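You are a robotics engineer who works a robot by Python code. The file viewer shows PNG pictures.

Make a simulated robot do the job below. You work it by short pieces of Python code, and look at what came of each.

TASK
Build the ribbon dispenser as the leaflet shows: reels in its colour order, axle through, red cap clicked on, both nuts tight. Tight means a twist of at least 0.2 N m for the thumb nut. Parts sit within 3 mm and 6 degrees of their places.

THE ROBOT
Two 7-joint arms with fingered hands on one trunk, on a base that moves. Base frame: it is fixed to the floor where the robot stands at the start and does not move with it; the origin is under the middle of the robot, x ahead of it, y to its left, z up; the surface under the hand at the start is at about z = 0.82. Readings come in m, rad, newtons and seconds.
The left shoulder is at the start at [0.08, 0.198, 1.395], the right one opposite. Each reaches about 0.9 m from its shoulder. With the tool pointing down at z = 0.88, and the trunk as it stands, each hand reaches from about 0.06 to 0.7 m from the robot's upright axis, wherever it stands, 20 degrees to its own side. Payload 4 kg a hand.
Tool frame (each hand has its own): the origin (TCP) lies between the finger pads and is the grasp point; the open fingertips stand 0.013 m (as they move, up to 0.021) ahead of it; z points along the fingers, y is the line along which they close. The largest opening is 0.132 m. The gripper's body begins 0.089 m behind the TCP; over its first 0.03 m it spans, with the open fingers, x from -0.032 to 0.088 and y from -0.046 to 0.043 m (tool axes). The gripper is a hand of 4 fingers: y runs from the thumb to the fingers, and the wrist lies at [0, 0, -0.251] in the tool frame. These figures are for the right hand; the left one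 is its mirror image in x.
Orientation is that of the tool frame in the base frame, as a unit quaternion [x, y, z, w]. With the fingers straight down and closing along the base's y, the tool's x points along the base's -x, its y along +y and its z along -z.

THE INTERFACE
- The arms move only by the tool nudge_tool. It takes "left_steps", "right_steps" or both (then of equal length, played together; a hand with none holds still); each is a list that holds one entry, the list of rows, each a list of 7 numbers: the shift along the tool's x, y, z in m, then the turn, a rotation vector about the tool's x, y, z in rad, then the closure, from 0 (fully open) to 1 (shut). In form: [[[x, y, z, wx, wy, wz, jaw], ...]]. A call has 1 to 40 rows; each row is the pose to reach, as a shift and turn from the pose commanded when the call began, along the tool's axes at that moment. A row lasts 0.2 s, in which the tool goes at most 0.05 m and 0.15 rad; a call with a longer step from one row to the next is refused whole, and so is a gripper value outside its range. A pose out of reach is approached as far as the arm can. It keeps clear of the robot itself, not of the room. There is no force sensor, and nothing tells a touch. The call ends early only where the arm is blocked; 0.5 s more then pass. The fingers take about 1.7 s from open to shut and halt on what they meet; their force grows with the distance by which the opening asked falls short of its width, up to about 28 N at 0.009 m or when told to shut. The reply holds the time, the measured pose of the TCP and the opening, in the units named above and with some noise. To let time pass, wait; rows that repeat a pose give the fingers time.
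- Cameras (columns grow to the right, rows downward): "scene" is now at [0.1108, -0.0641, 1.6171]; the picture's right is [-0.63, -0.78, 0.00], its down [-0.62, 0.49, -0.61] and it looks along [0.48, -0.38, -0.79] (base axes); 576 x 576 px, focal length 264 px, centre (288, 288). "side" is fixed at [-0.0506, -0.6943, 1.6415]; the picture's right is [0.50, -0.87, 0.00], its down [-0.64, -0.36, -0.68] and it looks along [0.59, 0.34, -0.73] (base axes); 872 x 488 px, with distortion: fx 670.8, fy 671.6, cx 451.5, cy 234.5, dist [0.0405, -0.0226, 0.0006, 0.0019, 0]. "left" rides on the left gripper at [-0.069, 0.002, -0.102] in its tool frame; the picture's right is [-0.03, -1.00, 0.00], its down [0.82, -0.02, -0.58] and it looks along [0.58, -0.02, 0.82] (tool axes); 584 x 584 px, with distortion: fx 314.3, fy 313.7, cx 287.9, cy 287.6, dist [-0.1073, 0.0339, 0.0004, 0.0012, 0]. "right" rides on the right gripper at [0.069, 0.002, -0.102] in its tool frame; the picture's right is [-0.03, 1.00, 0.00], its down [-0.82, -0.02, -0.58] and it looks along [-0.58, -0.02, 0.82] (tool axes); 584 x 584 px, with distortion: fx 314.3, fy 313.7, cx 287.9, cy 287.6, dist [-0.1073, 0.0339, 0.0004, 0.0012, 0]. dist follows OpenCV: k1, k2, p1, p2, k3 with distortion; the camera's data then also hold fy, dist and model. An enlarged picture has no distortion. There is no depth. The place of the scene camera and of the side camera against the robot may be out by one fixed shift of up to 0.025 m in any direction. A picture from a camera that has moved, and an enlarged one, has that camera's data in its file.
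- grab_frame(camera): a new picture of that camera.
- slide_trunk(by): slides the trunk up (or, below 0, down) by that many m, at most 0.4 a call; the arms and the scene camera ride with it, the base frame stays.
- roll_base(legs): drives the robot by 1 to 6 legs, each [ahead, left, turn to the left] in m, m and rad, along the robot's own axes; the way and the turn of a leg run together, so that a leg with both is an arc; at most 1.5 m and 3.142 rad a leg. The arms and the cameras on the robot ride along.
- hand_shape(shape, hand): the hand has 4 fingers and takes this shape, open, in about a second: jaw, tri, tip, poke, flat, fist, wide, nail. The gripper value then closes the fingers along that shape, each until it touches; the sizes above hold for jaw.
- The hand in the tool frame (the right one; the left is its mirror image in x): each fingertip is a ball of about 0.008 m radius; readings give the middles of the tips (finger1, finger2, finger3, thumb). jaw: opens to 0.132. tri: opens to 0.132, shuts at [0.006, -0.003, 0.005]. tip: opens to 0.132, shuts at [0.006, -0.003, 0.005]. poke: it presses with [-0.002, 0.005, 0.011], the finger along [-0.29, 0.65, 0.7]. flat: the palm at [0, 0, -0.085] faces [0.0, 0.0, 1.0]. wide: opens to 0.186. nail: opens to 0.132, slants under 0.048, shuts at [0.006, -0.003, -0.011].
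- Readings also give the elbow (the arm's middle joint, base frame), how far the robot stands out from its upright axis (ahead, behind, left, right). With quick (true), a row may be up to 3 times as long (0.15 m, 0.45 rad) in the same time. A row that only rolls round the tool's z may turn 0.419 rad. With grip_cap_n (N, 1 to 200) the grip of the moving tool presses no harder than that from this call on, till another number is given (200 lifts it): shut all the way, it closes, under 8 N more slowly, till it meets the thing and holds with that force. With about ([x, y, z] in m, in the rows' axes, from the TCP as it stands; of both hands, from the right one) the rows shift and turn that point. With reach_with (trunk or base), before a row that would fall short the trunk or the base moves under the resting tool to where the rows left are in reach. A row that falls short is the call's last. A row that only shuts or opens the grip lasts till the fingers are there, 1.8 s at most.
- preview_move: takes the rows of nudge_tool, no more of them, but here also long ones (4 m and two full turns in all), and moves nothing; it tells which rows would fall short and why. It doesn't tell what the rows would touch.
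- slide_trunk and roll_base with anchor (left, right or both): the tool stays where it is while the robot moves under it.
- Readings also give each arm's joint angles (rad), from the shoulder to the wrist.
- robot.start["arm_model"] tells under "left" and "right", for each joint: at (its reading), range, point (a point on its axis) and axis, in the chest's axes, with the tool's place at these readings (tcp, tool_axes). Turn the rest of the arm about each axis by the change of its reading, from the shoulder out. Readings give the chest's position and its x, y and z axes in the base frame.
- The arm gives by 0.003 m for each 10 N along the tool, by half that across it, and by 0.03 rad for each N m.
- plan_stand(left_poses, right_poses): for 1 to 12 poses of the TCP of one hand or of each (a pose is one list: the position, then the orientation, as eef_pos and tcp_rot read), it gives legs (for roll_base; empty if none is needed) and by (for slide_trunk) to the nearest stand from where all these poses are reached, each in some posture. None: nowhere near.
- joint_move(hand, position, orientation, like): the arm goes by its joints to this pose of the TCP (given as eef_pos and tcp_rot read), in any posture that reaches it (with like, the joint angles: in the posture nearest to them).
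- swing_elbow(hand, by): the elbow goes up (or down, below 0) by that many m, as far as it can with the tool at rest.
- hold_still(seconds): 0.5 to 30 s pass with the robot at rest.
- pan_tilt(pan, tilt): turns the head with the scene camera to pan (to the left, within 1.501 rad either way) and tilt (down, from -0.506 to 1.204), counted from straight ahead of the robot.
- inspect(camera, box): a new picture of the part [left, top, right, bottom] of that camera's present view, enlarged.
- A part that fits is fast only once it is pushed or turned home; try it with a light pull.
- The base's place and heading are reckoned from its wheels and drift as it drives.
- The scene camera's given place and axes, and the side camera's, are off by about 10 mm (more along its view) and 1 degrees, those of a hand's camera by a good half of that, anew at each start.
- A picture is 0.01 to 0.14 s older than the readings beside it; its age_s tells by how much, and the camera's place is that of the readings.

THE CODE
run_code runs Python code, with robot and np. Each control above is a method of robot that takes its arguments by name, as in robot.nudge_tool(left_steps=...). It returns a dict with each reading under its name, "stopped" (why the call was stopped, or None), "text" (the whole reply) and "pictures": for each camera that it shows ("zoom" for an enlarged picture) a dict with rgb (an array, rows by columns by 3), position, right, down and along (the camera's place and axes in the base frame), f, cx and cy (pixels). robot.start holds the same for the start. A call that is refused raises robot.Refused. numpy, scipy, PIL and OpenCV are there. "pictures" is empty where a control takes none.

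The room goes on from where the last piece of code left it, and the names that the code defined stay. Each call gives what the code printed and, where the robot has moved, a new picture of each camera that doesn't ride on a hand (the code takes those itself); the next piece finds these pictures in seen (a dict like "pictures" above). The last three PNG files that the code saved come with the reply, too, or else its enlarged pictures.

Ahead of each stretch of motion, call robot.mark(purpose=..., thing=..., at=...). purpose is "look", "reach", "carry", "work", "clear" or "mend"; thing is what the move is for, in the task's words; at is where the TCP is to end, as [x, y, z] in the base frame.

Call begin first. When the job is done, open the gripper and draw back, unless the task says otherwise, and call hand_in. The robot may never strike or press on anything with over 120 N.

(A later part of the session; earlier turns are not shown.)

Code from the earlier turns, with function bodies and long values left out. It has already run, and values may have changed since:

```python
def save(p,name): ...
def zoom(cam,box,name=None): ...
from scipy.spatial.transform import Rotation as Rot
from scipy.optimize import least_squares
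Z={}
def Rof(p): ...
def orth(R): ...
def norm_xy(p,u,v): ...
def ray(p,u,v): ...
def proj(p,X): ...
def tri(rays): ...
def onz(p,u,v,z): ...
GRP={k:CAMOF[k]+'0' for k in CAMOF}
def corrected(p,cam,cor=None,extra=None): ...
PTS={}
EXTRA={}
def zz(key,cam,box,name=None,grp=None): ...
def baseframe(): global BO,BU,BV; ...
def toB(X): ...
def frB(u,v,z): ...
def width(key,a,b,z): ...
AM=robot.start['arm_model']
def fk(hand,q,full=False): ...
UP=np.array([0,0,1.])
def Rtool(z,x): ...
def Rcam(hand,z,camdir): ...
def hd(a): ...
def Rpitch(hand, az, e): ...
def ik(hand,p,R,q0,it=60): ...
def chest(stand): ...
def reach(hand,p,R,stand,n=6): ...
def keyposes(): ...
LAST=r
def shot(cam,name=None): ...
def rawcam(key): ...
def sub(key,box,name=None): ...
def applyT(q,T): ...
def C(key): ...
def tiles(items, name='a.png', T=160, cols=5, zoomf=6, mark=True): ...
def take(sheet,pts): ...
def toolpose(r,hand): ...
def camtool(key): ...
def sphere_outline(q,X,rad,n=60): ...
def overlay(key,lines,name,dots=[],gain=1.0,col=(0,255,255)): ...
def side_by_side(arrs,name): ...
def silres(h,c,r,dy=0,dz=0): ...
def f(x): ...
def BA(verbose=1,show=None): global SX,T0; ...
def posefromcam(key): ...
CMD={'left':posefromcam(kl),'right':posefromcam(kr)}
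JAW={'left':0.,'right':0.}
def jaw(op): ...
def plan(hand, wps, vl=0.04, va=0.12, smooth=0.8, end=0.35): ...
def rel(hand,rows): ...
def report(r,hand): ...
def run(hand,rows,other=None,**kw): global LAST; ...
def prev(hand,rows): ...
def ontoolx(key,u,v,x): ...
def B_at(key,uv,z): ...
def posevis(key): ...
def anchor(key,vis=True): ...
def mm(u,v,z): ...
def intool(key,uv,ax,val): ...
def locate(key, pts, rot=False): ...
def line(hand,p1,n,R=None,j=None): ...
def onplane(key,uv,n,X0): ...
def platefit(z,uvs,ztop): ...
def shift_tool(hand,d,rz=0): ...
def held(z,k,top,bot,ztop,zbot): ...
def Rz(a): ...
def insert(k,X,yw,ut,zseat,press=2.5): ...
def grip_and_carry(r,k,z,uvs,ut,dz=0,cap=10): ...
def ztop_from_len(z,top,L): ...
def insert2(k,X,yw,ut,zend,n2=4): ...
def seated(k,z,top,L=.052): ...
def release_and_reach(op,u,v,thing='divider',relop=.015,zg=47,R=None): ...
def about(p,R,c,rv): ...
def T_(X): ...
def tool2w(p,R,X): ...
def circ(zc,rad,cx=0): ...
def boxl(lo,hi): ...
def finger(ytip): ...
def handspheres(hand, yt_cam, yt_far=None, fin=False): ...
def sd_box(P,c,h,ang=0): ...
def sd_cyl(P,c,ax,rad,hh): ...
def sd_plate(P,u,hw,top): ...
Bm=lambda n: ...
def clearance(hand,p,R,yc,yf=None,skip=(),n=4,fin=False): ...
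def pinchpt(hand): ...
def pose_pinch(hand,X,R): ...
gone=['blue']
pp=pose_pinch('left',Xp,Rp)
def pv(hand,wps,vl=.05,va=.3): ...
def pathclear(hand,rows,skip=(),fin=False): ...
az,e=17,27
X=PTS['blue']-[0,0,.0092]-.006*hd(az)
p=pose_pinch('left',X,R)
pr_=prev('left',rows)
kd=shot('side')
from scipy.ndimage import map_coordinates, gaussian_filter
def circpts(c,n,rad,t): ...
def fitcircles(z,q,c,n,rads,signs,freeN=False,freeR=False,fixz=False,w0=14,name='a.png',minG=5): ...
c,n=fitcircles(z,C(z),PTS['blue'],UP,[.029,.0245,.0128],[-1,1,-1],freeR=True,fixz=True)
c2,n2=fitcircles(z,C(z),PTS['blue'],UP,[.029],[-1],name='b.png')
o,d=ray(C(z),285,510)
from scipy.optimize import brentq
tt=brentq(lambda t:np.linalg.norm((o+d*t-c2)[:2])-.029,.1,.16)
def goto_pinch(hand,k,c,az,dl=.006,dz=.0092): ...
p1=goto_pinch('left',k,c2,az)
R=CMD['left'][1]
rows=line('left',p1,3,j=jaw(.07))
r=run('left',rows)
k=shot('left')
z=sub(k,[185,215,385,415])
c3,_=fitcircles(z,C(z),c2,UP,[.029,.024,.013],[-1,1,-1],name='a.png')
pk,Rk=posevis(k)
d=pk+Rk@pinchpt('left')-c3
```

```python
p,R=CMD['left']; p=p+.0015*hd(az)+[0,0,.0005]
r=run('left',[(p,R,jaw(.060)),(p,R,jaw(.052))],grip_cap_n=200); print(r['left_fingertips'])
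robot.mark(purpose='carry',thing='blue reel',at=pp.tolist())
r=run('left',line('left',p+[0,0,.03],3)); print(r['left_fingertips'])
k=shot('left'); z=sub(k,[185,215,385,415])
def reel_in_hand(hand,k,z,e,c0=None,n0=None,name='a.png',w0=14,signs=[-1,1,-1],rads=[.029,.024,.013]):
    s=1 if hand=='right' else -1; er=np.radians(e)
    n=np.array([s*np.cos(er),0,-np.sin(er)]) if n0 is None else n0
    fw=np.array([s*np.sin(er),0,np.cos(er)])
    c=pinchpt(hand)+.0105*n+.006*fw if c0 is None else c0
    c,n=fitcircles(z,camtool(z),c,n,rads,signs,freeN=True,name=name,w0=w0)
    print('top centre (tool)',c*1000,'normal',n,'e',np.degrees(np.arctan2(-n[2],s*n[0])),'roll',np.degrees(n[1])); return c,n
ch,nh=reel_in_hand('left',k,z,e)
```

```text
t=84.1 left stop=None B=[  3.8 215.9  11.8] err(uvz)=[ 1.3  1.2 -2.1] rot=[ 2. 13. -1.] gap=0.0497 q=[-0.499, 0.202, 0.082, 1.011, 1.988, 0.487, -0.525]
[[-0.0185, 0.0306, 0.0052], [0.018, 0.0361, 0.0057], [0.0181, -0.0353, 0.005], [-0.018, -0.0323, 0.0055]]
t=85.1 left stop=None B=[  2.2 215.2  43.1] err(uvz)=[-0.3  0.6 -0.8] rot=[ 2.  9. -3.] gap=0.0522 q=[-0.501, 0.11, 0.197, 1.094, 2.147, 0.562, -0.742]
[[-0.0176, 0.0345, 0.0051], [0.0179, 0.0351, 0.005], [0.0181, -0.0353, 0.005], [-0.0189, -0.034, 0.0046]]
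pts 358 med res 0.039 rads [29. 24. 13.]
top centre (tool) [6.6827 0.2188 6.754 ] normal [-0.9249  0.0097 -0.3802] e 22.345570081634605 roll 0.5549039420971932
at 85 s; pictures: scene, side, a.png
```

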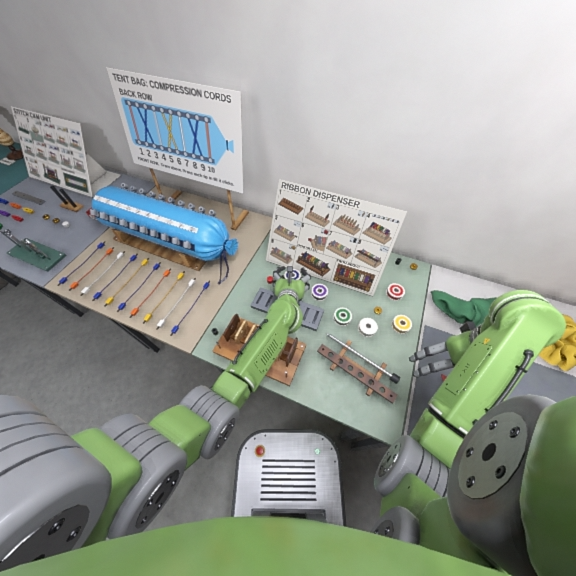

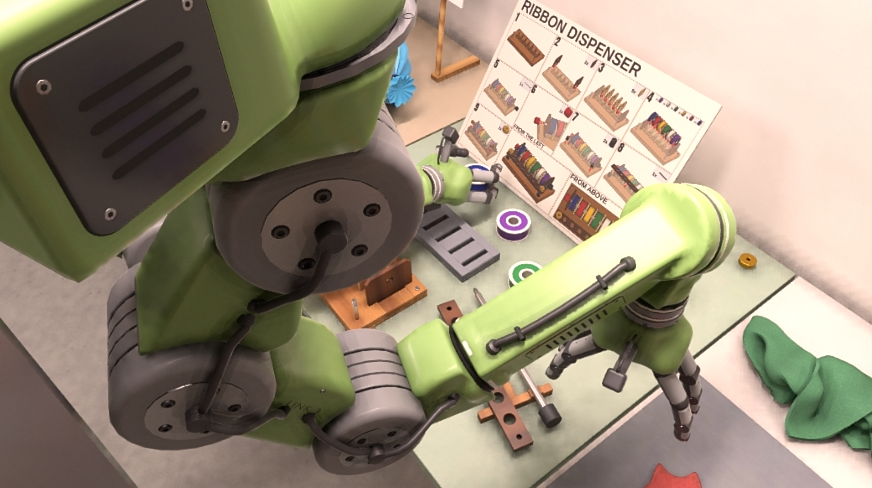

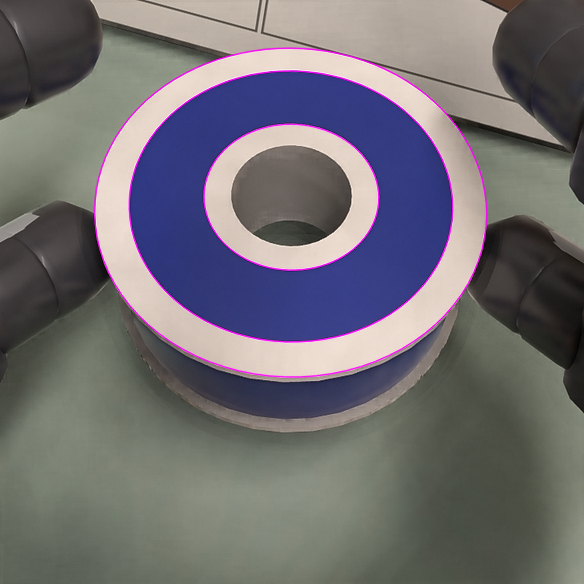

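```python
def reel_pose(hand,ch,nh,u,zc,side):
    # tool pose that puts the reel upright with its middle at (u,-37.8,zc); side=+1: hand leans left, -1: right
    cm=ch-.0105*nh; y=np.array([0,1.,0]); y=y-nh*(y@nh); y/=np.linalg.norm(y)
    A=np.array([nh,y,np.cross(nh,y)]).T
    Y=Rpitch(hand,90*side,110)[:,1]; N=side*BU; Bm_=np.array([N,Y,np.cross(N,Y)]).T
    R=Bm_@A.T; return mm(u,-37.8,zc)-R@cm,R
pq,Rq=reel_pose('left',ch,nh,85,98,1)
p,R=CMD['left']
rows=plan('left',[(p+[0,0,.035],Rpitch('left',22,33),None),(mm(60,70,125),Rpitch('left',62,75),None),(pq+[0,0,.008],Rq,None),(pq,Rq,None,.5)],va=.13)
print(pathclear('left',rows,skip=gone,fin=True)); pr_=prev('left',rows)
assert 'every row' in pr_['text']
r=run('left',rows); print(r['left_fingertips'])
k=shot('left','b.png'); z=sub(k,[185,215,385,415])
ch,nh=reel_in_hand('left',k,z,20,ch,nh)
```

```text
[(27.5, 16, 'plate1', 'fingerCam'), (32.5, 15, 'plate1', 'fingerCam')]
17 rows: every row is in reach
left fingertips at the last pose, as now bent (base frame): [[0.507, -0.095, 0.928], [0.492, -0.125, 0.941], [0.556, -0.153, 0.941], [0.569, -0.122, 0.928]]
t=88.9 left stop=None B=[103.9 -35.7 100.4] err(uvz)=[-0.3  1.8 -1.3] rot=[-1.  2. -2.] gap=0.0518 q=[0.154, -0.133, 0.871, 1.08, 2.37, 2.681, -1.573]
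[[-0.0176, 0.0345, 0.0051], [0.0182, 0.0344, 0.0057], [0.018, -0.0338, 0.0054], [-0.0189, -0.034, 0.0046]]
pts 301 med res 0.037 rads [29. 24. 13.]
top centre (tool) [6.3071 0.2144 7.5002] normal [-0.9295  0.0122 -0.3685] e 21.62603122039012 roll 0.7012584210595463
at 89 s; pictures: scene, side, b.png, a.png
```

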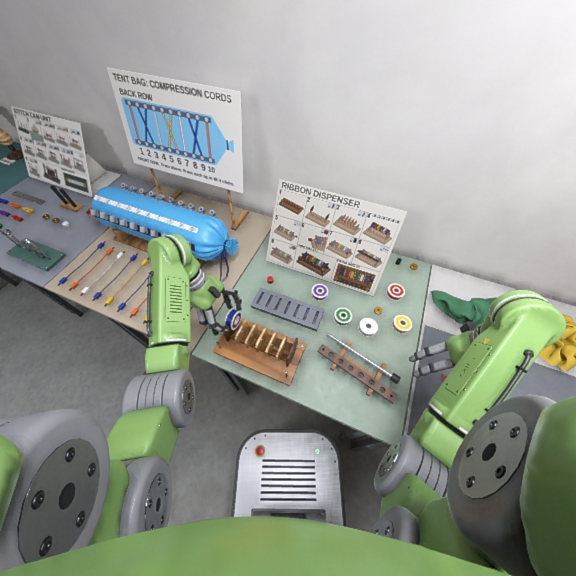

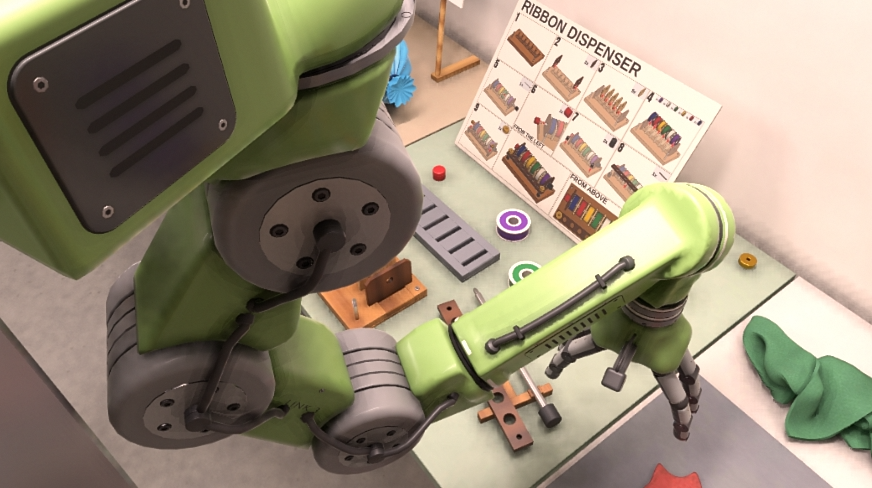

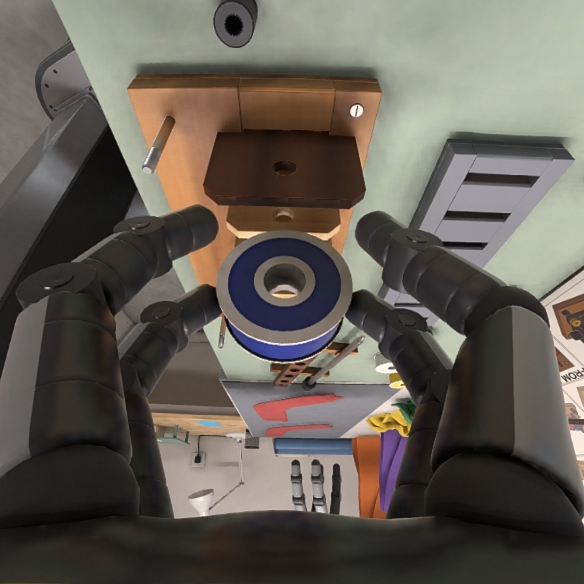

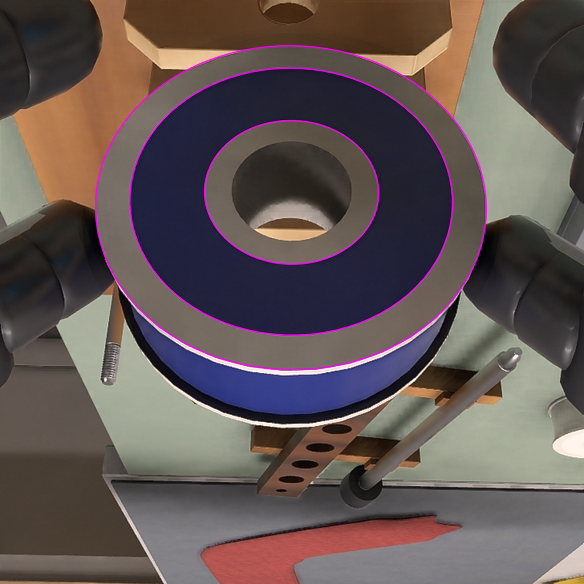

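```python
s1=tiles([(k,n) for n in ['screwL','studL','cBL','cFL','sp1']],'a.png',zoomf=4,T=180)
ks=shot('scene'); zs=sub(ks,[195,290,275,370],'b.png')
```

```text
at 89 s; pictures: a.png, b.png
```

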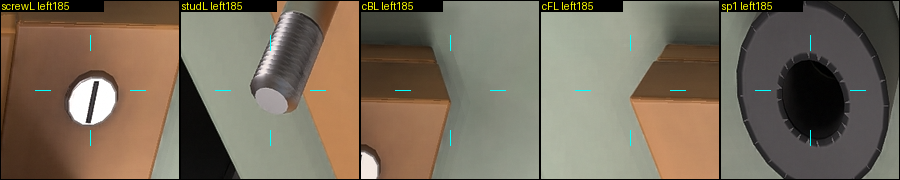

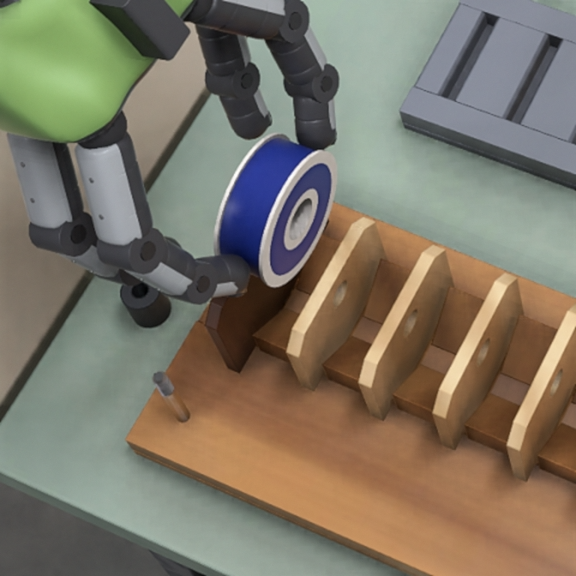

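```python
take(s1,[(92,98),(271,100.5),(451,100),(630,97),(813,99)])
BA(1,show=['screwL','studL','sp1'])
def reel_now(hand,k,ch,nh):
    p,R=posevis(k); cm=p+R@(ch-.0105*nh); n=R@nh
    print('reel middle',np.round(toB(cm)*1000,1),'axis (v,z) deg',np.round(np.degrees([n@BV,n[2]]),1)); return cm,n
cm,n=reel_now('left',k,ch,nh)
print('vis-cmd',(toB(posevis(k)[0])-toB(CMD['left'][0]))*1000,'read-cmd',(toB(r['left_eef_pos'])-toB(CMD['left'][0]))*1000)
pq,Rq=reel_pose('left',ch,nh,85,35,1); print(clearance('left',pq,Rq,34,35))
```

```text
rms 0.667899075891934 T0 [-0.0023 -0.      0.0015] SX [ 8.1073 -0.0912 -0.3029]
  big p7tn D4 side0 [ 2.3651 -3.7528]
  big p5tf D4 side0 [-4.1919  1.1757]
  big rackBR D4 side0 [ 0.8014 -2.82  ]
left [ 1.1  1.8 -0.4  1.3  3.1 -9.1] sd [0.4 0.7 1.1 1.6 1.2 1.5]
right [ 3.   2.7 10.9  2.6 -4.1 -1.2] sd [0.5 0.8 1.2 1.5 1.7 1.7]
BO [ 0.5243 -0.2313  0.8383] 67.00434641268643
screwL [ 0.5712 -0.1209  0.8393] [120.    0.    0.9] [0.6 0.6 1.2]
studL [ 0.4725 -0.0877  0.8846] [ 112.  -103.8   46.3] [0.6 0.7 1.2]
sp1 [ 0.5293 -0.0611  0.8427] [158.7 -61.9   4.3] [0.7 0.7 1.2]
reel middle [ 84.1 -36.5  96.3] axis (v,z) deg [-0.1 -0.6]
vis-cmd [-1.0222  1.5671 -0.3866] read-cmd [-0.3218  1.7974 -1.3424]
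[(-0.1, 'plate1', 'fingerFar'), (5.7, 'plate2', 'fingerFar'), (12.9, 'stud1', 'fingerCam'), (16.8, 'wedge1-1', 'fingerFar')]
at 89 s; pictures: none, as the robot has not moved
```

```python
def lower_reel(hand,k,ch,nh,u,side,zc=36.5,gain=.7):
    pvis,Rvis=posevis(k); pc,Rc=CMD[hand]
    CMD[hand]=(pc+gain*(pvis-pc),Rvis)
    pq,Rq=reel_pose(hand,ch,nh,u,zc,side)
    rows=plan(hand,[(pq+[0,0,.045],Rq,None,.4),(pq+[0,0,.012],Rq,None,.35),(pq,Rq,None,.15)],smooth=.5)
    pr_=prev(hand,rows); assert 'every row' in pr_['text']
    return run(hand,rows)
r=lower_reel('left',k,ch,nh,85,1)
k=shot('left','b.png'); z=sub(k,[185,215,385,415],'a.png')
ks=shot('scene'); zs=sub(ks,[205,305,265,365],'c.png')
```

```text
6 rows: every row is in reach
left fingertips at the last pose, as now bent (base frame): [[0.506, -0.093, 0.868], [0.493, -0.124, 0.88], [0.555, -0.151, 0.881], [0.569, -0.121, 0.868]]
t=90.5 left stop=None B=[104.2 -36.4  41.1] err(uvz)=[ 0.1  1.1 -0.1] rot=[-3.  3.  2.] gap=0.0522 q=[0.152, -0.058, 0.639, 1.119, 2.555, 2.417, -1.408]
at 90 s; pictures: scene, side, b.png, a.png, c.png
```

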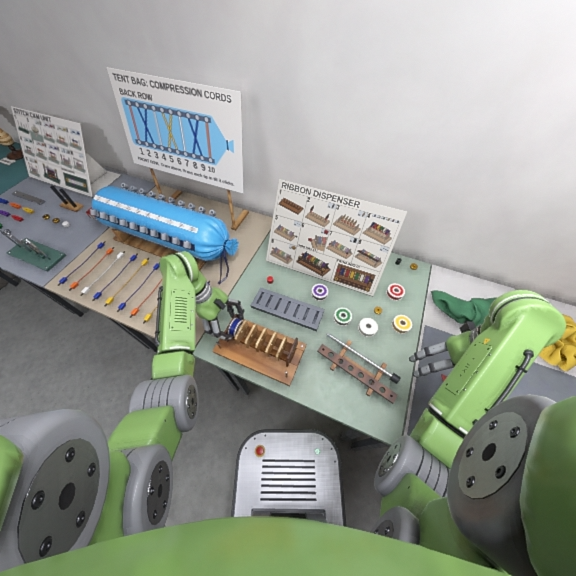

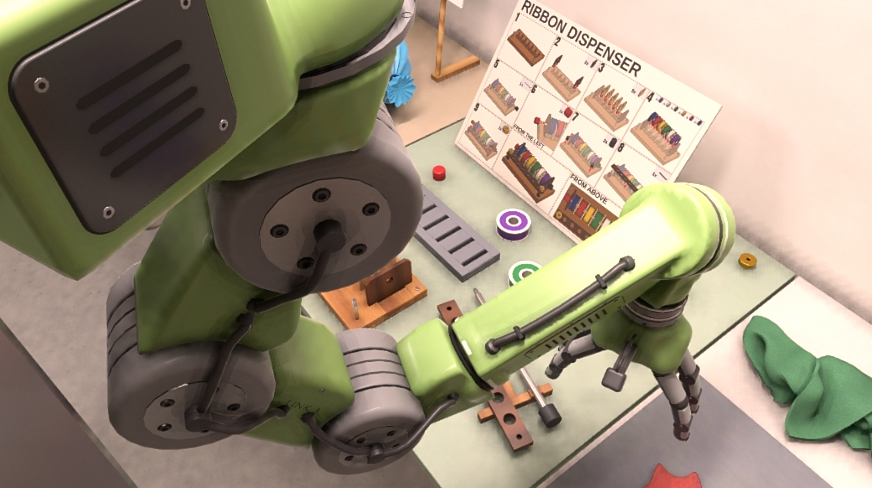

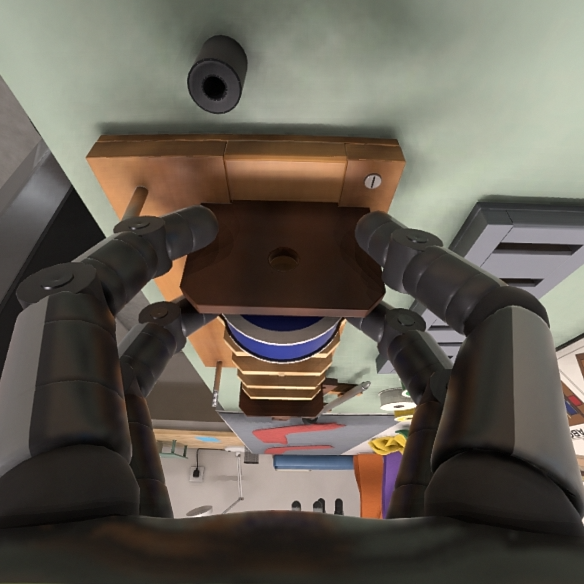

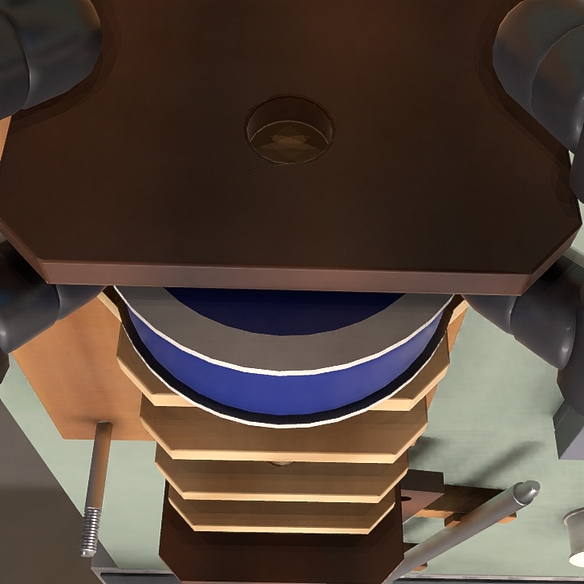

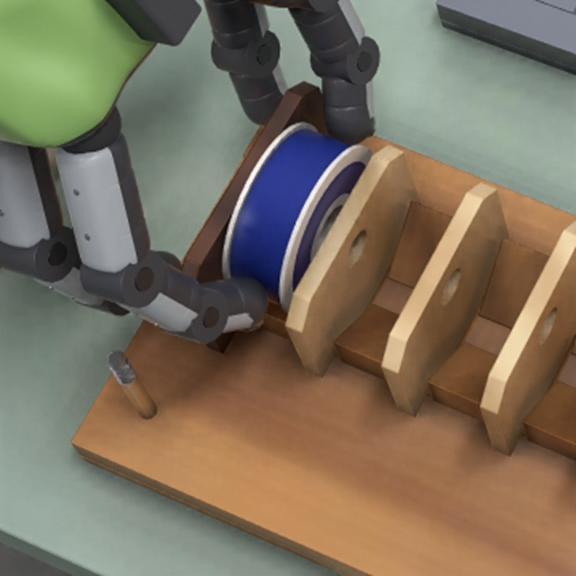

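```python
z2=sub(k,[70,90,420,260],'a.png')
for n in ['screwL','cBL','cFL']: print(n,proj(C(z2),PTS[n]))
```

```text
screwL [498.6431 309.9118]
cBL [553.3557 276.9066]
cFL [ 27.6891 263.4602]
at 90 s; pictures: a.png
```

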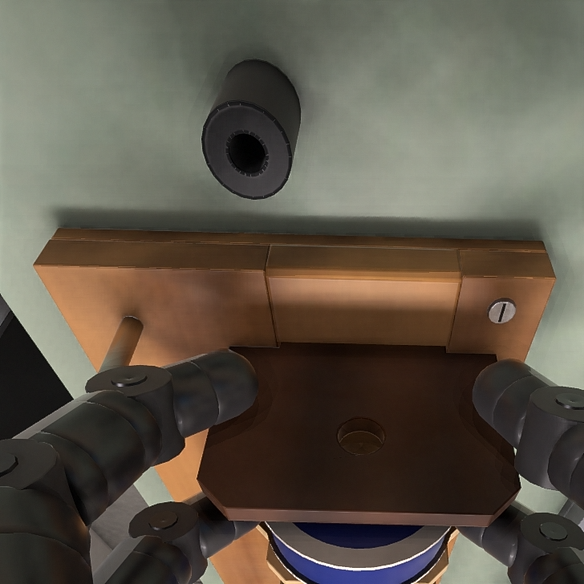

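```python
locate(k,[(z2,'screwL',502.5,311),(z2,'cBL',556,278),(z2,'cFL',33,264),(z2,'sp1',247,153),(z,'studR',88,555)])
cm,n=reel_now('left',k,ch,nh)
def seat_and_open(hand,cm,u,op=.068,zs=33.8):
    d=mm(u,-37.8,zs)-cm; print('shift',np.round(np.array([d@BU,d@BV,d[2]])*1000,1)); assert np.linalg.norm(d)<.007
    p,R=CMD[hand]
    r=run(hand,line(hand,p+d,2))
    return run(hand,[(p+d,R,jaw(op))])
r=seat_and_open('left',cm,85)
k=shot('left','b.png'); z=sub(k,[185,215,385,415],'a.png')
```

```text
res [-0.7 -0.4  1.5 -0.5 -1.5 -0.4  0.6  1.6 -0.5 -1. ] extra [-1.   0.1 -0.8  1.2 -0.8  0.4] TCP [104.4 -37.   42.2]
reel middle [ 85.3 -37.3  37.5] axis (v,z) deg [-0.   0.1]
shift [-0.3 -0.5 -3.7]
t=91.4 left stop=None B=[106.3 -36.4  37. ] err(uvz)=[ 2.5  1.5 -0.4] rot=[-3.  0.  2.] gap=0.0519 q=[0.154, -0.052, 0.627, 1.117, 2.566, 2.4, -1.4]
t=92.2 left stop=None B=[106.3 -36.5  37.2] err(uvz)=[ 2.5  1.4 -0.2] rot=[-3.  0.  2.] gap=0.0671 q=[0.154, -0.052, 0.627, 1.117, 2.566, 2.4, -1.4]
at 92 s; pictures: scene, side, b.png, a.png
```

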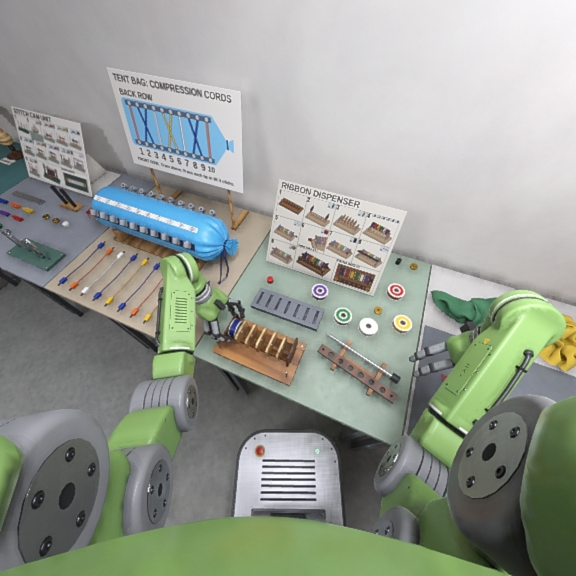

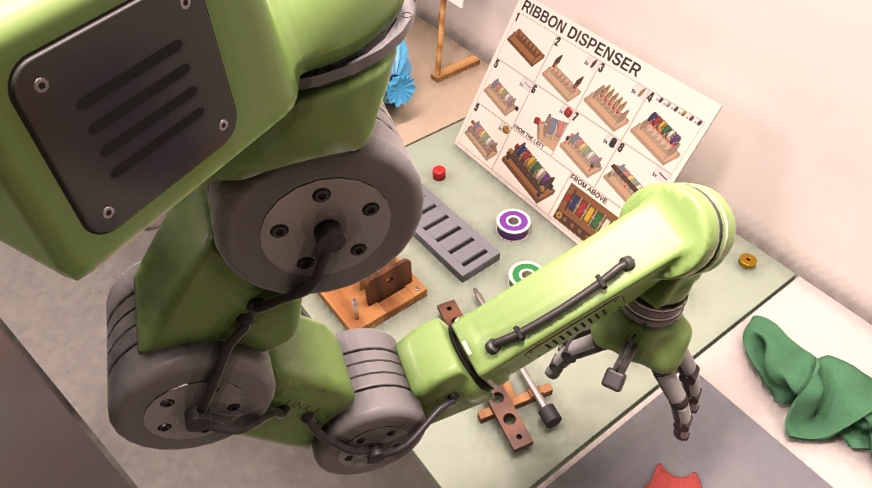

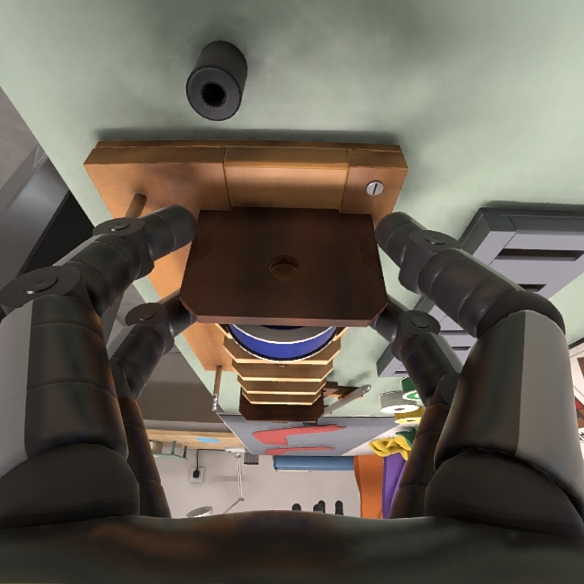

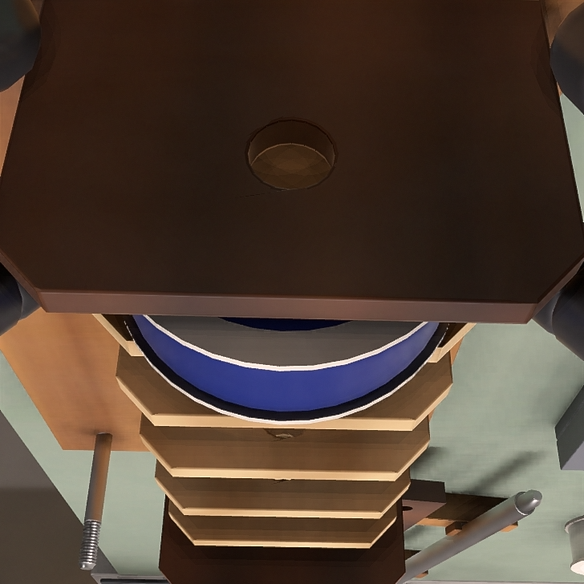

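```python
z2=sub(k,[70,90,420,260],'a.png')
ks=shot('scene'); zs=sub(ks,[215,310,263,358],'c.png')
for n in ['screwL','cBL','cFL','sp1']: print(n,proj(C(z2),PTS[n]))
```

```text
screwL [502.2875 321.557 ]
cBL [557.9232 288.821 ]
cFL [ 25.2427 275.4453]
sp1 [242.1635 164.888 ]
at 92 s; pictures: a.png, c.png
```

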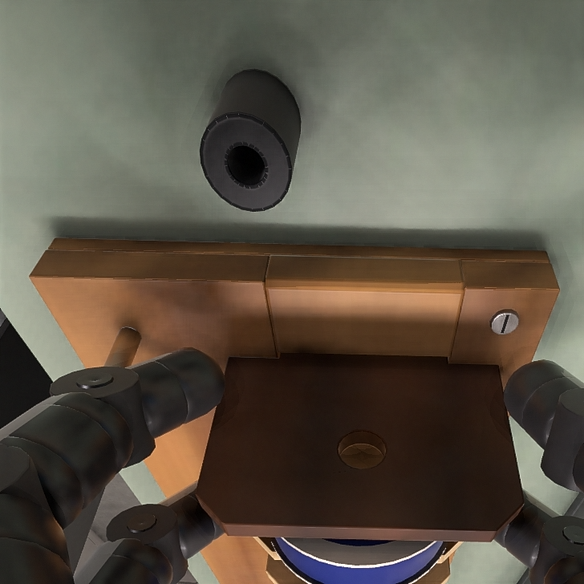

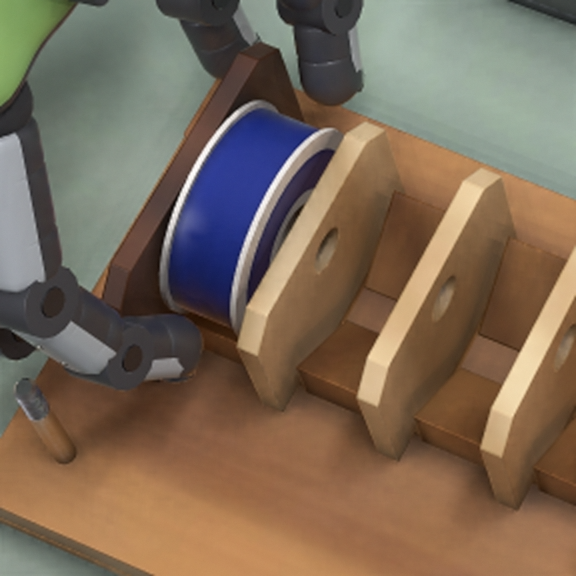

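```python
locate(k,[(z2,'screwL',505.5,322),(z2,'cBL',559,289),(z2,'cFL',29,276),(z2,'sp1',244.5,164),(z,'studR',88,566)])
cm,n=reel_now('left',k,ch,nh)
# scene camera: pin its pose to the divider feet and stud, then fit the flange
def scenefix(ks,pts):
    g=GRP[ks]
    def f(x):
        EXTRA[g]=x; r=[]
        for zk,X,u,v in pts: r+=list(proj(C(zk),X)-[u,v])
        return np.r_[r,x/np.array([.002]*3+[.002]*3)]
    s=least_squares(f,np.zeros(6),x_scale=.001); EXTRA[g]=s.x; print('res',np.round(s.fun[:-6],1))
scenefix(ks,[(zs,PTS['studL'],25,386),(zs,mm(65,-71.8,0),282,410),(zs,mm(31,-71.8,0),398,461),(zs,mm(-3,-71.8,0),517,510)])
def reel_outline(q,u,v=-37.8,zc=33.6):
    return [proj(q,circpts(mm(u+s*10.5,v,zc),BU,.029,np.linspace(0,2*np.pi,90))) for s in(1,-1)]
side_by_side([overlay(zs,reel_outline(C(zs),u),None,col=(255,0,255)) for u in (85,87.5)],'a.png')
```

```text
res [-1.4 -0.9  1.6 -0.8 -1.7 -1.4  1.6  2.5 -0.9 -0.2] extra [-0.5  0.3 -0.8  0.4 -1.4  0.6] TCP [104.9 -37.3  38.4]
reel middle [ 85.8 -37.6  33.7] axis (v,z) deg [-0.  0.]
res [-2.  -0.1  1.7  1.1  1.  -0.9 -0.6 -0.1]
at 92 s; pictures: a.png
```

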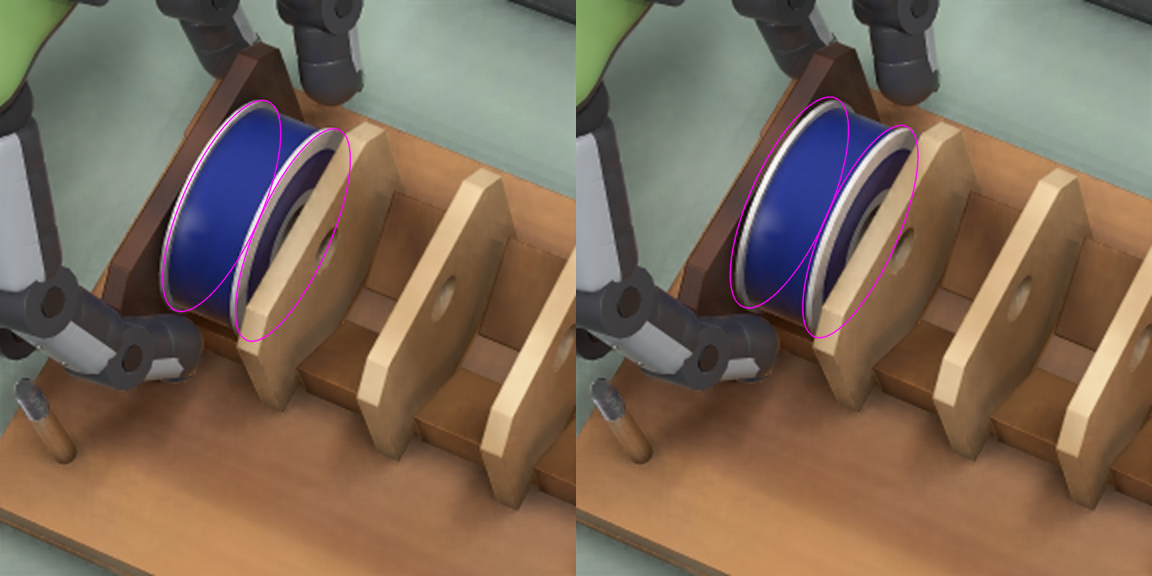

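```python
def chestnow(r=None,dz=0):
    r=r or LAST; return np.array(r['chest position'])+[0,0,dz],orth(np.array(r['chest axes']).T)
def wristsol(hand,p,R,pitch,dz=0):
    # all IK solutions with a given sum q2+q3+q4 (forearm pitch)
    o,Rc=chestnow(dz=dz); pl=Rc.T@(p-o); Rl=Rc.T@R; lo,hi=np.array(AM[hand]['range']).T; out=[]
    for w in [(2.3,2,-2),(2.3,2,2),(.5,-2,2),(.5,-2,-2),(2,.5,0),(-2,.5,0),(0,-.5,2),(0,-.5,-2),(-1.5,-1,0),(1.5,-1,0),(-2.5,1.5,1),(0,1,0)]:
        def f(q):
            t,T=fk(hand,q); return np.r_[t-pl,.3*Rot.from_matrix(T@Rl.T).as_rotvec(),.2*(q[1:4].sum()-pitch)]
        s=least_squares(f,np.r_[0,0,.4,pitch-.4,w],method='lm',max_nfev=300)
        if s.cost<1e-9:
            q=(s.x+np.pi)%(2*np.pi)-np.pi
            if q[2]>-.7 and not any(np.abs(q[4:]-x[4:]).max()<.02 for x in out): out.append(q)
    return out
def showsol(nm,hand,p,R,pitch,dz=0):
    lo,hi=np.array(AM[hand]['range']).T
    print(nm,' | '.join(f"{np.round(q,2)} m={np.minimum(q-lo,hi-q).min():.2f}" for q in sorted(wristsol(hand,p,R,pitch,dz),key=lambda q:q[5])))
for c,azs in [('red',(0,45,80)),('yellow',(-30,20)),('green',(-20,0,70)),('white',(-20,55)),('purple',(-5,))]:
    for az in azs:
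        R=Rpitch('right',az,26); X=PTS[c]-[0,0,.0105]-.006*hd(az); showsol(f'{c} {az}','right',pose_pinch('right',X,R),R,1.35)
for u in (51,-85):
    R=Rpitch('right',-90,112); showsol(f'place {u}','right',pose_pinch('right',mm(u,-37.8,40),R),R,1.7)
```

```text
red 0 [ 0.29  0.07 -0.09  1.37 -0.32 -0.29  2.07] m=0.36 | [ 0.29  0.08 -0.11  1.37  2.67  0.29 -1.22] m=0.19
red 45 
red 80 
yellow -30 [-0.02  0.07 -0.48  1.76 -0.88 -1.06 -2.93] m=-0.02 | [-0.02 -0.2   0.05  1.49  1.69  1.06 -0.36] m=0.51
yellow 20 [ 0.75 -0.19 -0.11  1.65  1.34 -0.81  0.42] m=0.34 | [ 0.75 -0.19 -0.11  1.64 -2.23  0.81  3.13] m=-0.13
green -20 [-0.56 -0.06  0.06  1.35 -0.74 -1.47 -2.63] m=0.38 | [-0.56 -0.06  0.05  1.36  1.56  1.47 -0.33] m=0.51
green 0 [-0.42 -0.06 -0.36  1.77 -0.9  -0.94 -3.03] m=-0.02 | [-0.42 -0.21 -0.07  1.62  1.74  0.94 -0.38] m=0.39
green 70 [ 0.51 -0.03  0.02  1.36  1.6  -1.5   0.34] m=0.48 | [ 0.51 -0.03  0.02  1.36 -2.42  1.5   2.61] m=0.40
white -20 [-0.38 -0.21 -0.06  1.62 -0.82 -1.27 -2.78] m=0.23 | [-0.38 -0.2  -0.07  1.63  1.62  1.27 -0.34] m=0.38
white 55 [ 0.75 -0.18  0.07  1.47  1.59 -1.47  0.34] m=0.52 | [ 0.75 -0.19  0.07  1.47 -2.41  1.47  2.62] m=0.38
purple -5 
place 51 [-0.61 -0.22  0.74  1.19  0.7  -1.65 -1.65] m=0.92 | [-0.61 -0.22  0.74  1.19  2.85  1.65  0.5 ] m=0.01
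place -85 [-0.34 -0.63  0.84  1.49  0.82 -1.73 -1.87] m=0.52 | [-0.34 -0.63  0.84  1.49  2.89  1.73  0.21] m=-0.03
at 92 s; pictures: none, as the robot has not moved
```

```python
def best_minus(hand,p,R,dz=0,pitches=(1.0,1.2,1.4,1.6,1.8),sgn=-1):
    lo,hi=np.array(AM[hand]['range']).T; best=None
    o,Rc=chestnow(dz=dz); pl=Rc.T@(p-o); Rl=Rc.T@R
    for w in ([(.5,-1.5,-2),(1.5,-1,.3),(-.7,-1.2,-2.6),(0,-.5,2)] if sgn<0 else [(2.3,2,-2),(2.3,2,1),(1.7,1,-.4)]):
        for pit in pitches[::2]:
            q,e=ik(hand,pl,Rl,np.r_[0,-.1,.5,pit-.4,w])
            m=np.minimum(q-lo,hi-q).min()
            if e<5e-4 and q[5]*sgn>0 and (best is None or m>best[0]): best=(m,q)
    return best
gone=['blue']
for c,azs in [('red',(0,40,50,60)),('yellow',(-40,-30,10,20,40)),('green',(-40,-30,-20,-10,60,70,80)),('white',(-30,-20,-10,45,55)),('purple',(-15,-5,5,15,90,100))]:
    gone.append(c)
    for az in azs:
        s=f'{c} {az}: '
        for e in (24,30):
            R=Rpitch('right',az,e); X=PTS[c]-[0,0,.0105]-.006*hd(az); p=pose_pinch('right',X,R)
            s+=f"e{e} {clearance('right',p,R,45,skip=gone+['table'],n=1,fin=True)[0]} "
        b=best_minus('right',p,R); print(s, None if b is None else (round(b[0],2),np.round(b[1],2)))
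gone=['blue']
```

```text
red 0: e24 (2.4, 'leaflet', 'fingerFar') e30 (2.3, 'leaflet', 'fingerCam')  (np.float64(0.91), array([ 0.29, -0.16,  0.45,  1.04, -0.22, -0.35,  2.01]))
red 40: e24 (8.2, 'yellow', 'fin') e30 (14.5, 'yellow', 'fin')  (np.float64(0.78), array([ 0.66,  0.11,  0.36,  0.81,  1.41, -1.05,  0.32]))
red 50: e24 (10.1, 'yellow', 'fingerFar') e30 (17.1, 'yellow', 'fingerFar')  (np.float64(0.64), array([ 0.7 ,  0.32,  0.18,  0.74,  1.49, -1.26,  0.24]))
red 60: e24 (9.5, 'yellow', 'fingerFar') e30 (14.7, 'yellow', 'fingerFar')  (np.float64(0.46), array([ 0.72,  0.59,  0.03,  0.49,  1.56, -1.41,  0.08]))
yellow -40: e24 (2.2, 'nut1', 'fingerFar') e30 (4.0, 'nut1', 'fingerFar')  (np.float64(0.28), array([-0.06, -0.42,  0.79,  0.89, -0.78, -1.25, -2.72]))
yellow -30: e24 (4.1, 'white', 'fingerFar') e30 (5.9, 'nut1', 'fingerFar')  (np.float64(0.08), array([ 0.01, -0.54,  0.81,  0.99, -0.87, -0.99, -2.92]))
yellow 10: e24 (12.3, 'white', 'fingerFar') e30 (13.0, 'white', 'fingerFar')  (np.float64(0.72), array([ 0.59, -0.42,  0.27,  1.52,  0.9 , -0.54,  0.81]))
yellow 20: e24 (18.9, 'white', 'fingerFar') e30 (18.8, 'white', 'fingerFar')  (np.float64(0.74), array([ 0.73, -0.41,  0.36,  1.41,  1.21, -0.82,  0.53]))
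yellow 40: e24 (33.4, 'white', 'fingerFar') e30 (33.2, 'white', 'fingerFar')  (np.float64(0.85), array([ 0.89, -0.3 ,  0.54,  1.09,  1.47, -1.32,  0.34]))
green -40: e24 (-0.7, 'rack', 'fingerFar') e30 (2.9, 'rack', 'fingerFar')  (np.float64(0.71), array([-0.56,  0.02,  0.45,  0.82, -0.48, -1.81, -2.29]))
green -30: e24 (-5.1, 'rack', 'fingerFar') e30 (-2.3, 'rack', 'fingerFar')  (np.float64(0.57), array([-0.55, -0.22,  0.73,  0.75, -0.62, -1.59, -2.44]))
green -20: e24 (-5.0, 'rack', 'fingerFar') e30 (-3.1, 'rack', 'fingerFar')  (np.float64(0.39), array([-0.53, -0.38,  0.78,  0.86, -0.73, -1.39, -2.61]))
green -10: e24 (-3.2, 'rack', 'fingerFar') e30 (-1.9, 'rack', 'fingerFar')  (np.float64(0.2), array([-0.48, -0.51,  0.81,  0.97, -0.82, -1.15, -2.8 ]))
green 60: e24 (-1.3, 'white', 'fingerFar') e30 (3.5, 'white', 'fingerFar')  (np.float64(0.83), array([ 0.43, -0.32,  0.39,  1.29,  1.42, -1.23,  0.4 ]))
green 70: e24 (3.9, 'white', 'fingerFar') e30 (9.8, 'white', 'fingerFar')  (np.float64(0.88), array([ 0.48, -0.27,  0.53,  1.06,  1.51, -1.45,  0.33]))
green 80: e24 (-1.3, 'white', 'fin') e30 (9.3, 'white', 'fin')  (np.float64(0.9), array([ 0.5 , -0.13,  0.5 ,  0.94,  1.57, -1.65,  0.31]))
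white -30: e24 (1.1, 'axle', 'fin') e30 (9.0, 'axle', 'fin')  (np.float64(0.42), array([-0.39, -0.51,  0.82,  0.95, -0.71, -1.42, -2.58]))
white -20: e24 (3.2, 'stand', 'fin') e30 (10.8, 'axle', 'fin')  (np.float64(0.24), array([-0.34, -0.63,  0.84,  1.05, -0.82, -1.18, -2.76]))
white -10: e24 (4.9, 'axle', 'fin') e30 (11.1, 'axle', 'fin')  (np.float64(0.04), array([-0.25, -0.74,  0.85,  1.12, -0.92, -0.89, -2.96]))
white 45: e24 (12.2, 'stand', 'fingerFar') e30 (12.7, 'stand', 'fingerFar')  (np.float64(0.72), array([ 0.65, -0.43,  0.35,  1.44,  1.41, -1.19,  0.4 ]))
white 55: e24 (16.4, 'axle', 'fingerFar') e30 (18.0, 'stand', 'fingerFar')  (np.float64(0.81), array([ 0.71, -0.34,  0.39,  1.32,  1.5 , -1.44,  0.37]))
purple -15: e24 (1.2, 'rack', 'fingerFar') e30 (5.3, 'rack', 'fingerFar')  (np.float64(0.38), array([-0.55,  0.1 ,  0.54,  0.56, -0.8 , -1.28, -2.62]))
purple -5: e24 (1.7, 'rack', 'fin') e30 (12.7, 'rack', 'fingerFar')  (np.float64(0.17), array([-0.5 , -0.07,  0.63,  0.69, -0.86, -1.07, -2.83]))
purple 5: e24 (1.7, 'rack', 'fin') e30 (9.1, 'rack', 'fingerFar')  (np.float64(0.01), array([-0.44, -0.25,  0.86,  0.61, -0.97, -0.8 , -2.99]))
purple 15: e24 (0.9, 'rack', 'fingerFar') e30 (5.2, 'rack', 'fingerFar')  (np.float64(0.23), array([-0.35, -0.1 ,  0.23,  1.25, -0.7 , -0.65,  2.77]))
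purple 90: e24 (-2.4, 'rack', 'fingerFar') e30 (-1.7, 'rack', 'fingerFar')  (np.float64(0.57), array([ 0.26,  0.44,  0.12,  0.62,  1.56, -1.51,  0.16]))
purple 100: e24 (0.1, 'leaflet', 'fingerFar') e30 (2.8, 'leaflet', 'fingerFar')  None
at 92 s; pictures: none, as the robot has not moved
```

```python
p,R=CMD['left']
ppark=mm(215,50,150); Rpark=Rpitch('left',60,85)
robot.mark(purpose='clear',thing='blue reel',at=ppark.tolist())
rows=plan('left',[(p+[0,0,.06],R,None,.5),(ppark,Rpark,jaw(.11))])
print(pathclear('left',rows,skip=gone)); pr_=prev('left',rows); assert 'every row' in pr_['text']
r=run('left',rows)
kL=shot('left','a.png')
gone=['blue','red']
az,e=50,25
Rg=Rpitch('right',az,e); X=PTS['red']-[0,0,.0105]-.0055*hd(az); pg=pose_pinch('right',X,Rg)
pre=pg+[0,0,.085]-.02*hd(az)
m,qg=best_minus('right',pre,Rg); print(m,qg)
q0=np.array(LAST['right_joint angles']); o,Rc=chestnow()
for t in np.linspace(0,1,11):
    tp,T=fk('right',q0+(qg-q0)*t); print(round(t,1),np.round(toB(o+Rc@tp)*1000),clearance('right',o+Rc@tp,Rc@T,74,n=1))
```

```text
[(4.6, 0, 'plate1', 'fingerFar'), (6.1, 1, 'plate1', 'fingerCam')]
10 rows: every row is in reach
left fingertips at the last pose, as now bent (base frame): [[0.644, -0.009, 0.985], [0.616, -0.031, 0.982], [0.666, -0.097, 0.982], [0.695, -0.076, 0.985]]
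t=94.9 left stop=None B=[214.7  51.2 151.2] err(uvz)=[-0.3  1.2  1.2] rot=[ 0.  8. -2.] gap=0.1092 q=[0.066, 0.159, 0.827, 0.932, 2.227, 2.33, -1.866]
0.837912972306375 [ 0.7676  0.0447  0.5427  0.8728  1.566  -1.4562  0.4575]
0.0 [-473.   33.  148.] [(122.0, 'axle', 'fingerFar')]
0.1 [-573.   41.  144.] [(120.3, 'table', 'fingerFar')]
0.2 [-656.   70.  169.] [(126.1, 'table', 'fingerFar')]
0.3 [-710.  121.  212.] [(158.1, 'table', 'fingerFar')]
0.4 [-727.  188.  256.] [(201.1, 'table', 'fingerFar')]
0.5 [-705.  262.  287.] [(235.7, 'table', 'fingerFar')]
0.6 [-650.  329.  294.] [(238.9, 'table', 'wrist')]
0.7 [-573.  374.  272.] [(204.6, 'leaflet', 'fingerFar')]
0.8 [-490.  387.  226.] [(125.6, 'leaflet', 'fingerFar')]
0.9 [-416.  363.  163.] [(66.7, 'leaflet', 'fingerFar')]
1.0 [-367.  303.   97.] [(72.7, 'leaflet', 'fingerFar')]
at 95 s; pictures: scene, side, a.png
```

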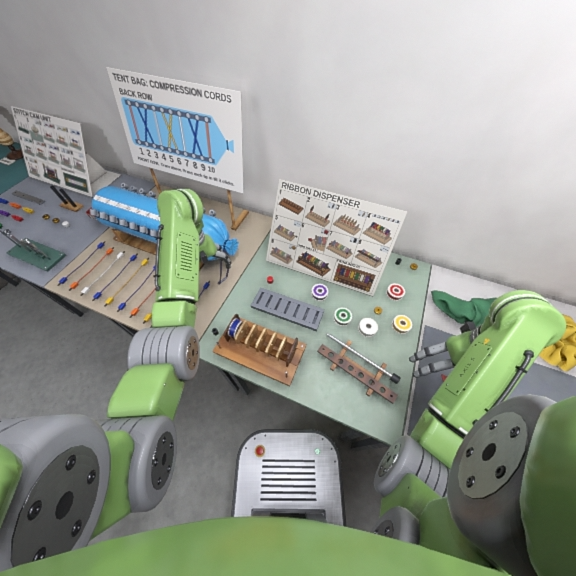

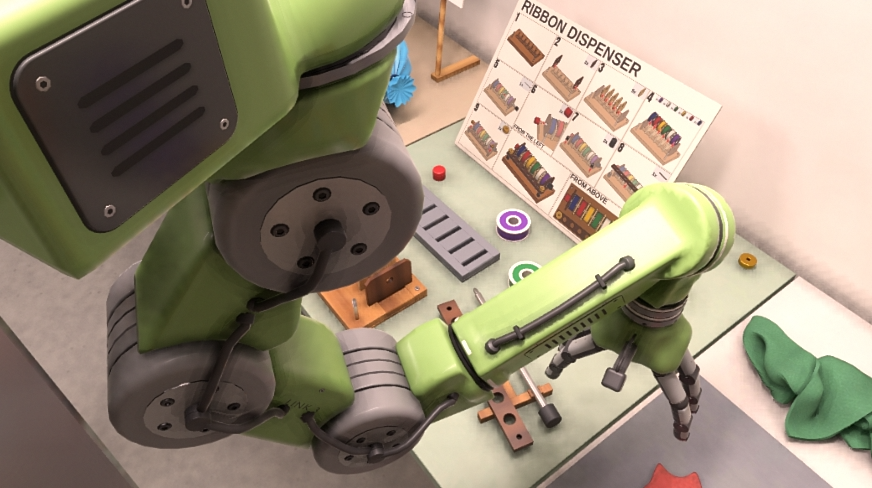

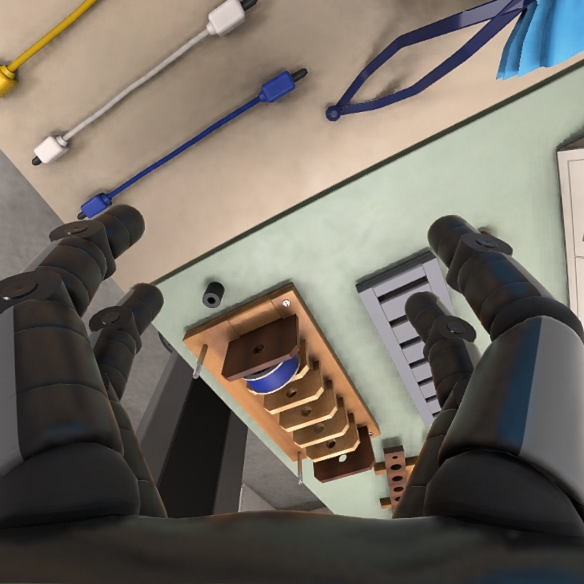

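```python
for uv in [(435,218),(500,208),(410,225),(370,238)]: print(np.round(toB(onz(C('scene'),*uv,BO[2]-.016))*1000))
robot.mark(purpose='reach',thing='red reel',at=pg.tolist())
pre=pg+[0,0,.11]-.03*hd(az)
m,qg=best_minus('right',pre,Rg)
try:
    r=robot.joint_move(hand='right',position=pre.tolist(),orientation=Rot.from_matrix(Rg).as_quat().tolist(),like=qg.tolist()); LAST=r
    CMD['right']=(pre,Rg); report(r,'right'); print(r['text'])
    k=shot('right','a.png')
except robot.Refused as ex: print('refused',ex)
```

```text
[-979.  380.  -16.]
[-1338.   361.   -16.]
[-834.  366.  -16.]
[-612.  333.  -16.]
t=100.7 right stop=None B=[-374.5  295.9  122.4] err(uvz)=[-0.2 -0.6  0.6] rot=[ 2.  3. -5.] gap=0.1322 q=[0.789, -0.058, 0.698, 0.894, 1.571, -1.517, 0.543]
time: 100.7
left_eef_pos: [0.6568, -0.0542, 0.9896]
left_tcp_rot: [-0.316, 0.948, 0.015, 0.041]
left_finger_gap: 0.1099
left_shape: jaw
left_fingertips: [[-0.0182, 0.0634, 0.0051], [0.0179, 0.0617, 0.0059], [0.0181, -0.0637, 0.0055], [-0.018, -0.0633, 0.0054]]
left_joint angles: [0.068, 0.166, 0.82, 0.942, 2.215, 2.349, -1.881]
left_elbow: [0.3362, -0.0827, 1.1656]
right_eef_pos: [0.6504, -0.6917, 0.9607]
right_tcp_rot: [0.821, 0.194, 0.523, -0.126]
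right_finger_gap: 0.1322
right_shape: jaw
right_fingertips: [[0.0181, 0.0739, 0.0051], [-0.0179, 0.074, 0.0053], [-0.0185, -0.0733, 0.0052], [0.0175, -0.0746, 0.0056]]
right_joint angles: [0.789, -0.058, 0.698, 0.894, 1.571, -1.517, 0.543]
right_elbow: [0.2286, -0.5794, 1.1135]
trunk travel left (down, up): [-0.808, 0.032]
robot x, y, heading: [0.0693, -0.2963, -0.001]
stands out: [0.657, 0.275, 0.321, 0.562]
chest position: [0.0722, -0.2957, 1.396]
chest axes: [[1.0, -0.0046, -0.0024], [0.0046, 1.0, 0.0006], [0.0024, -0.0007, 1.0]]
head pan, tilt: [0.002, 0.998]
at 101 s; pictures: scene, side, a.png
```

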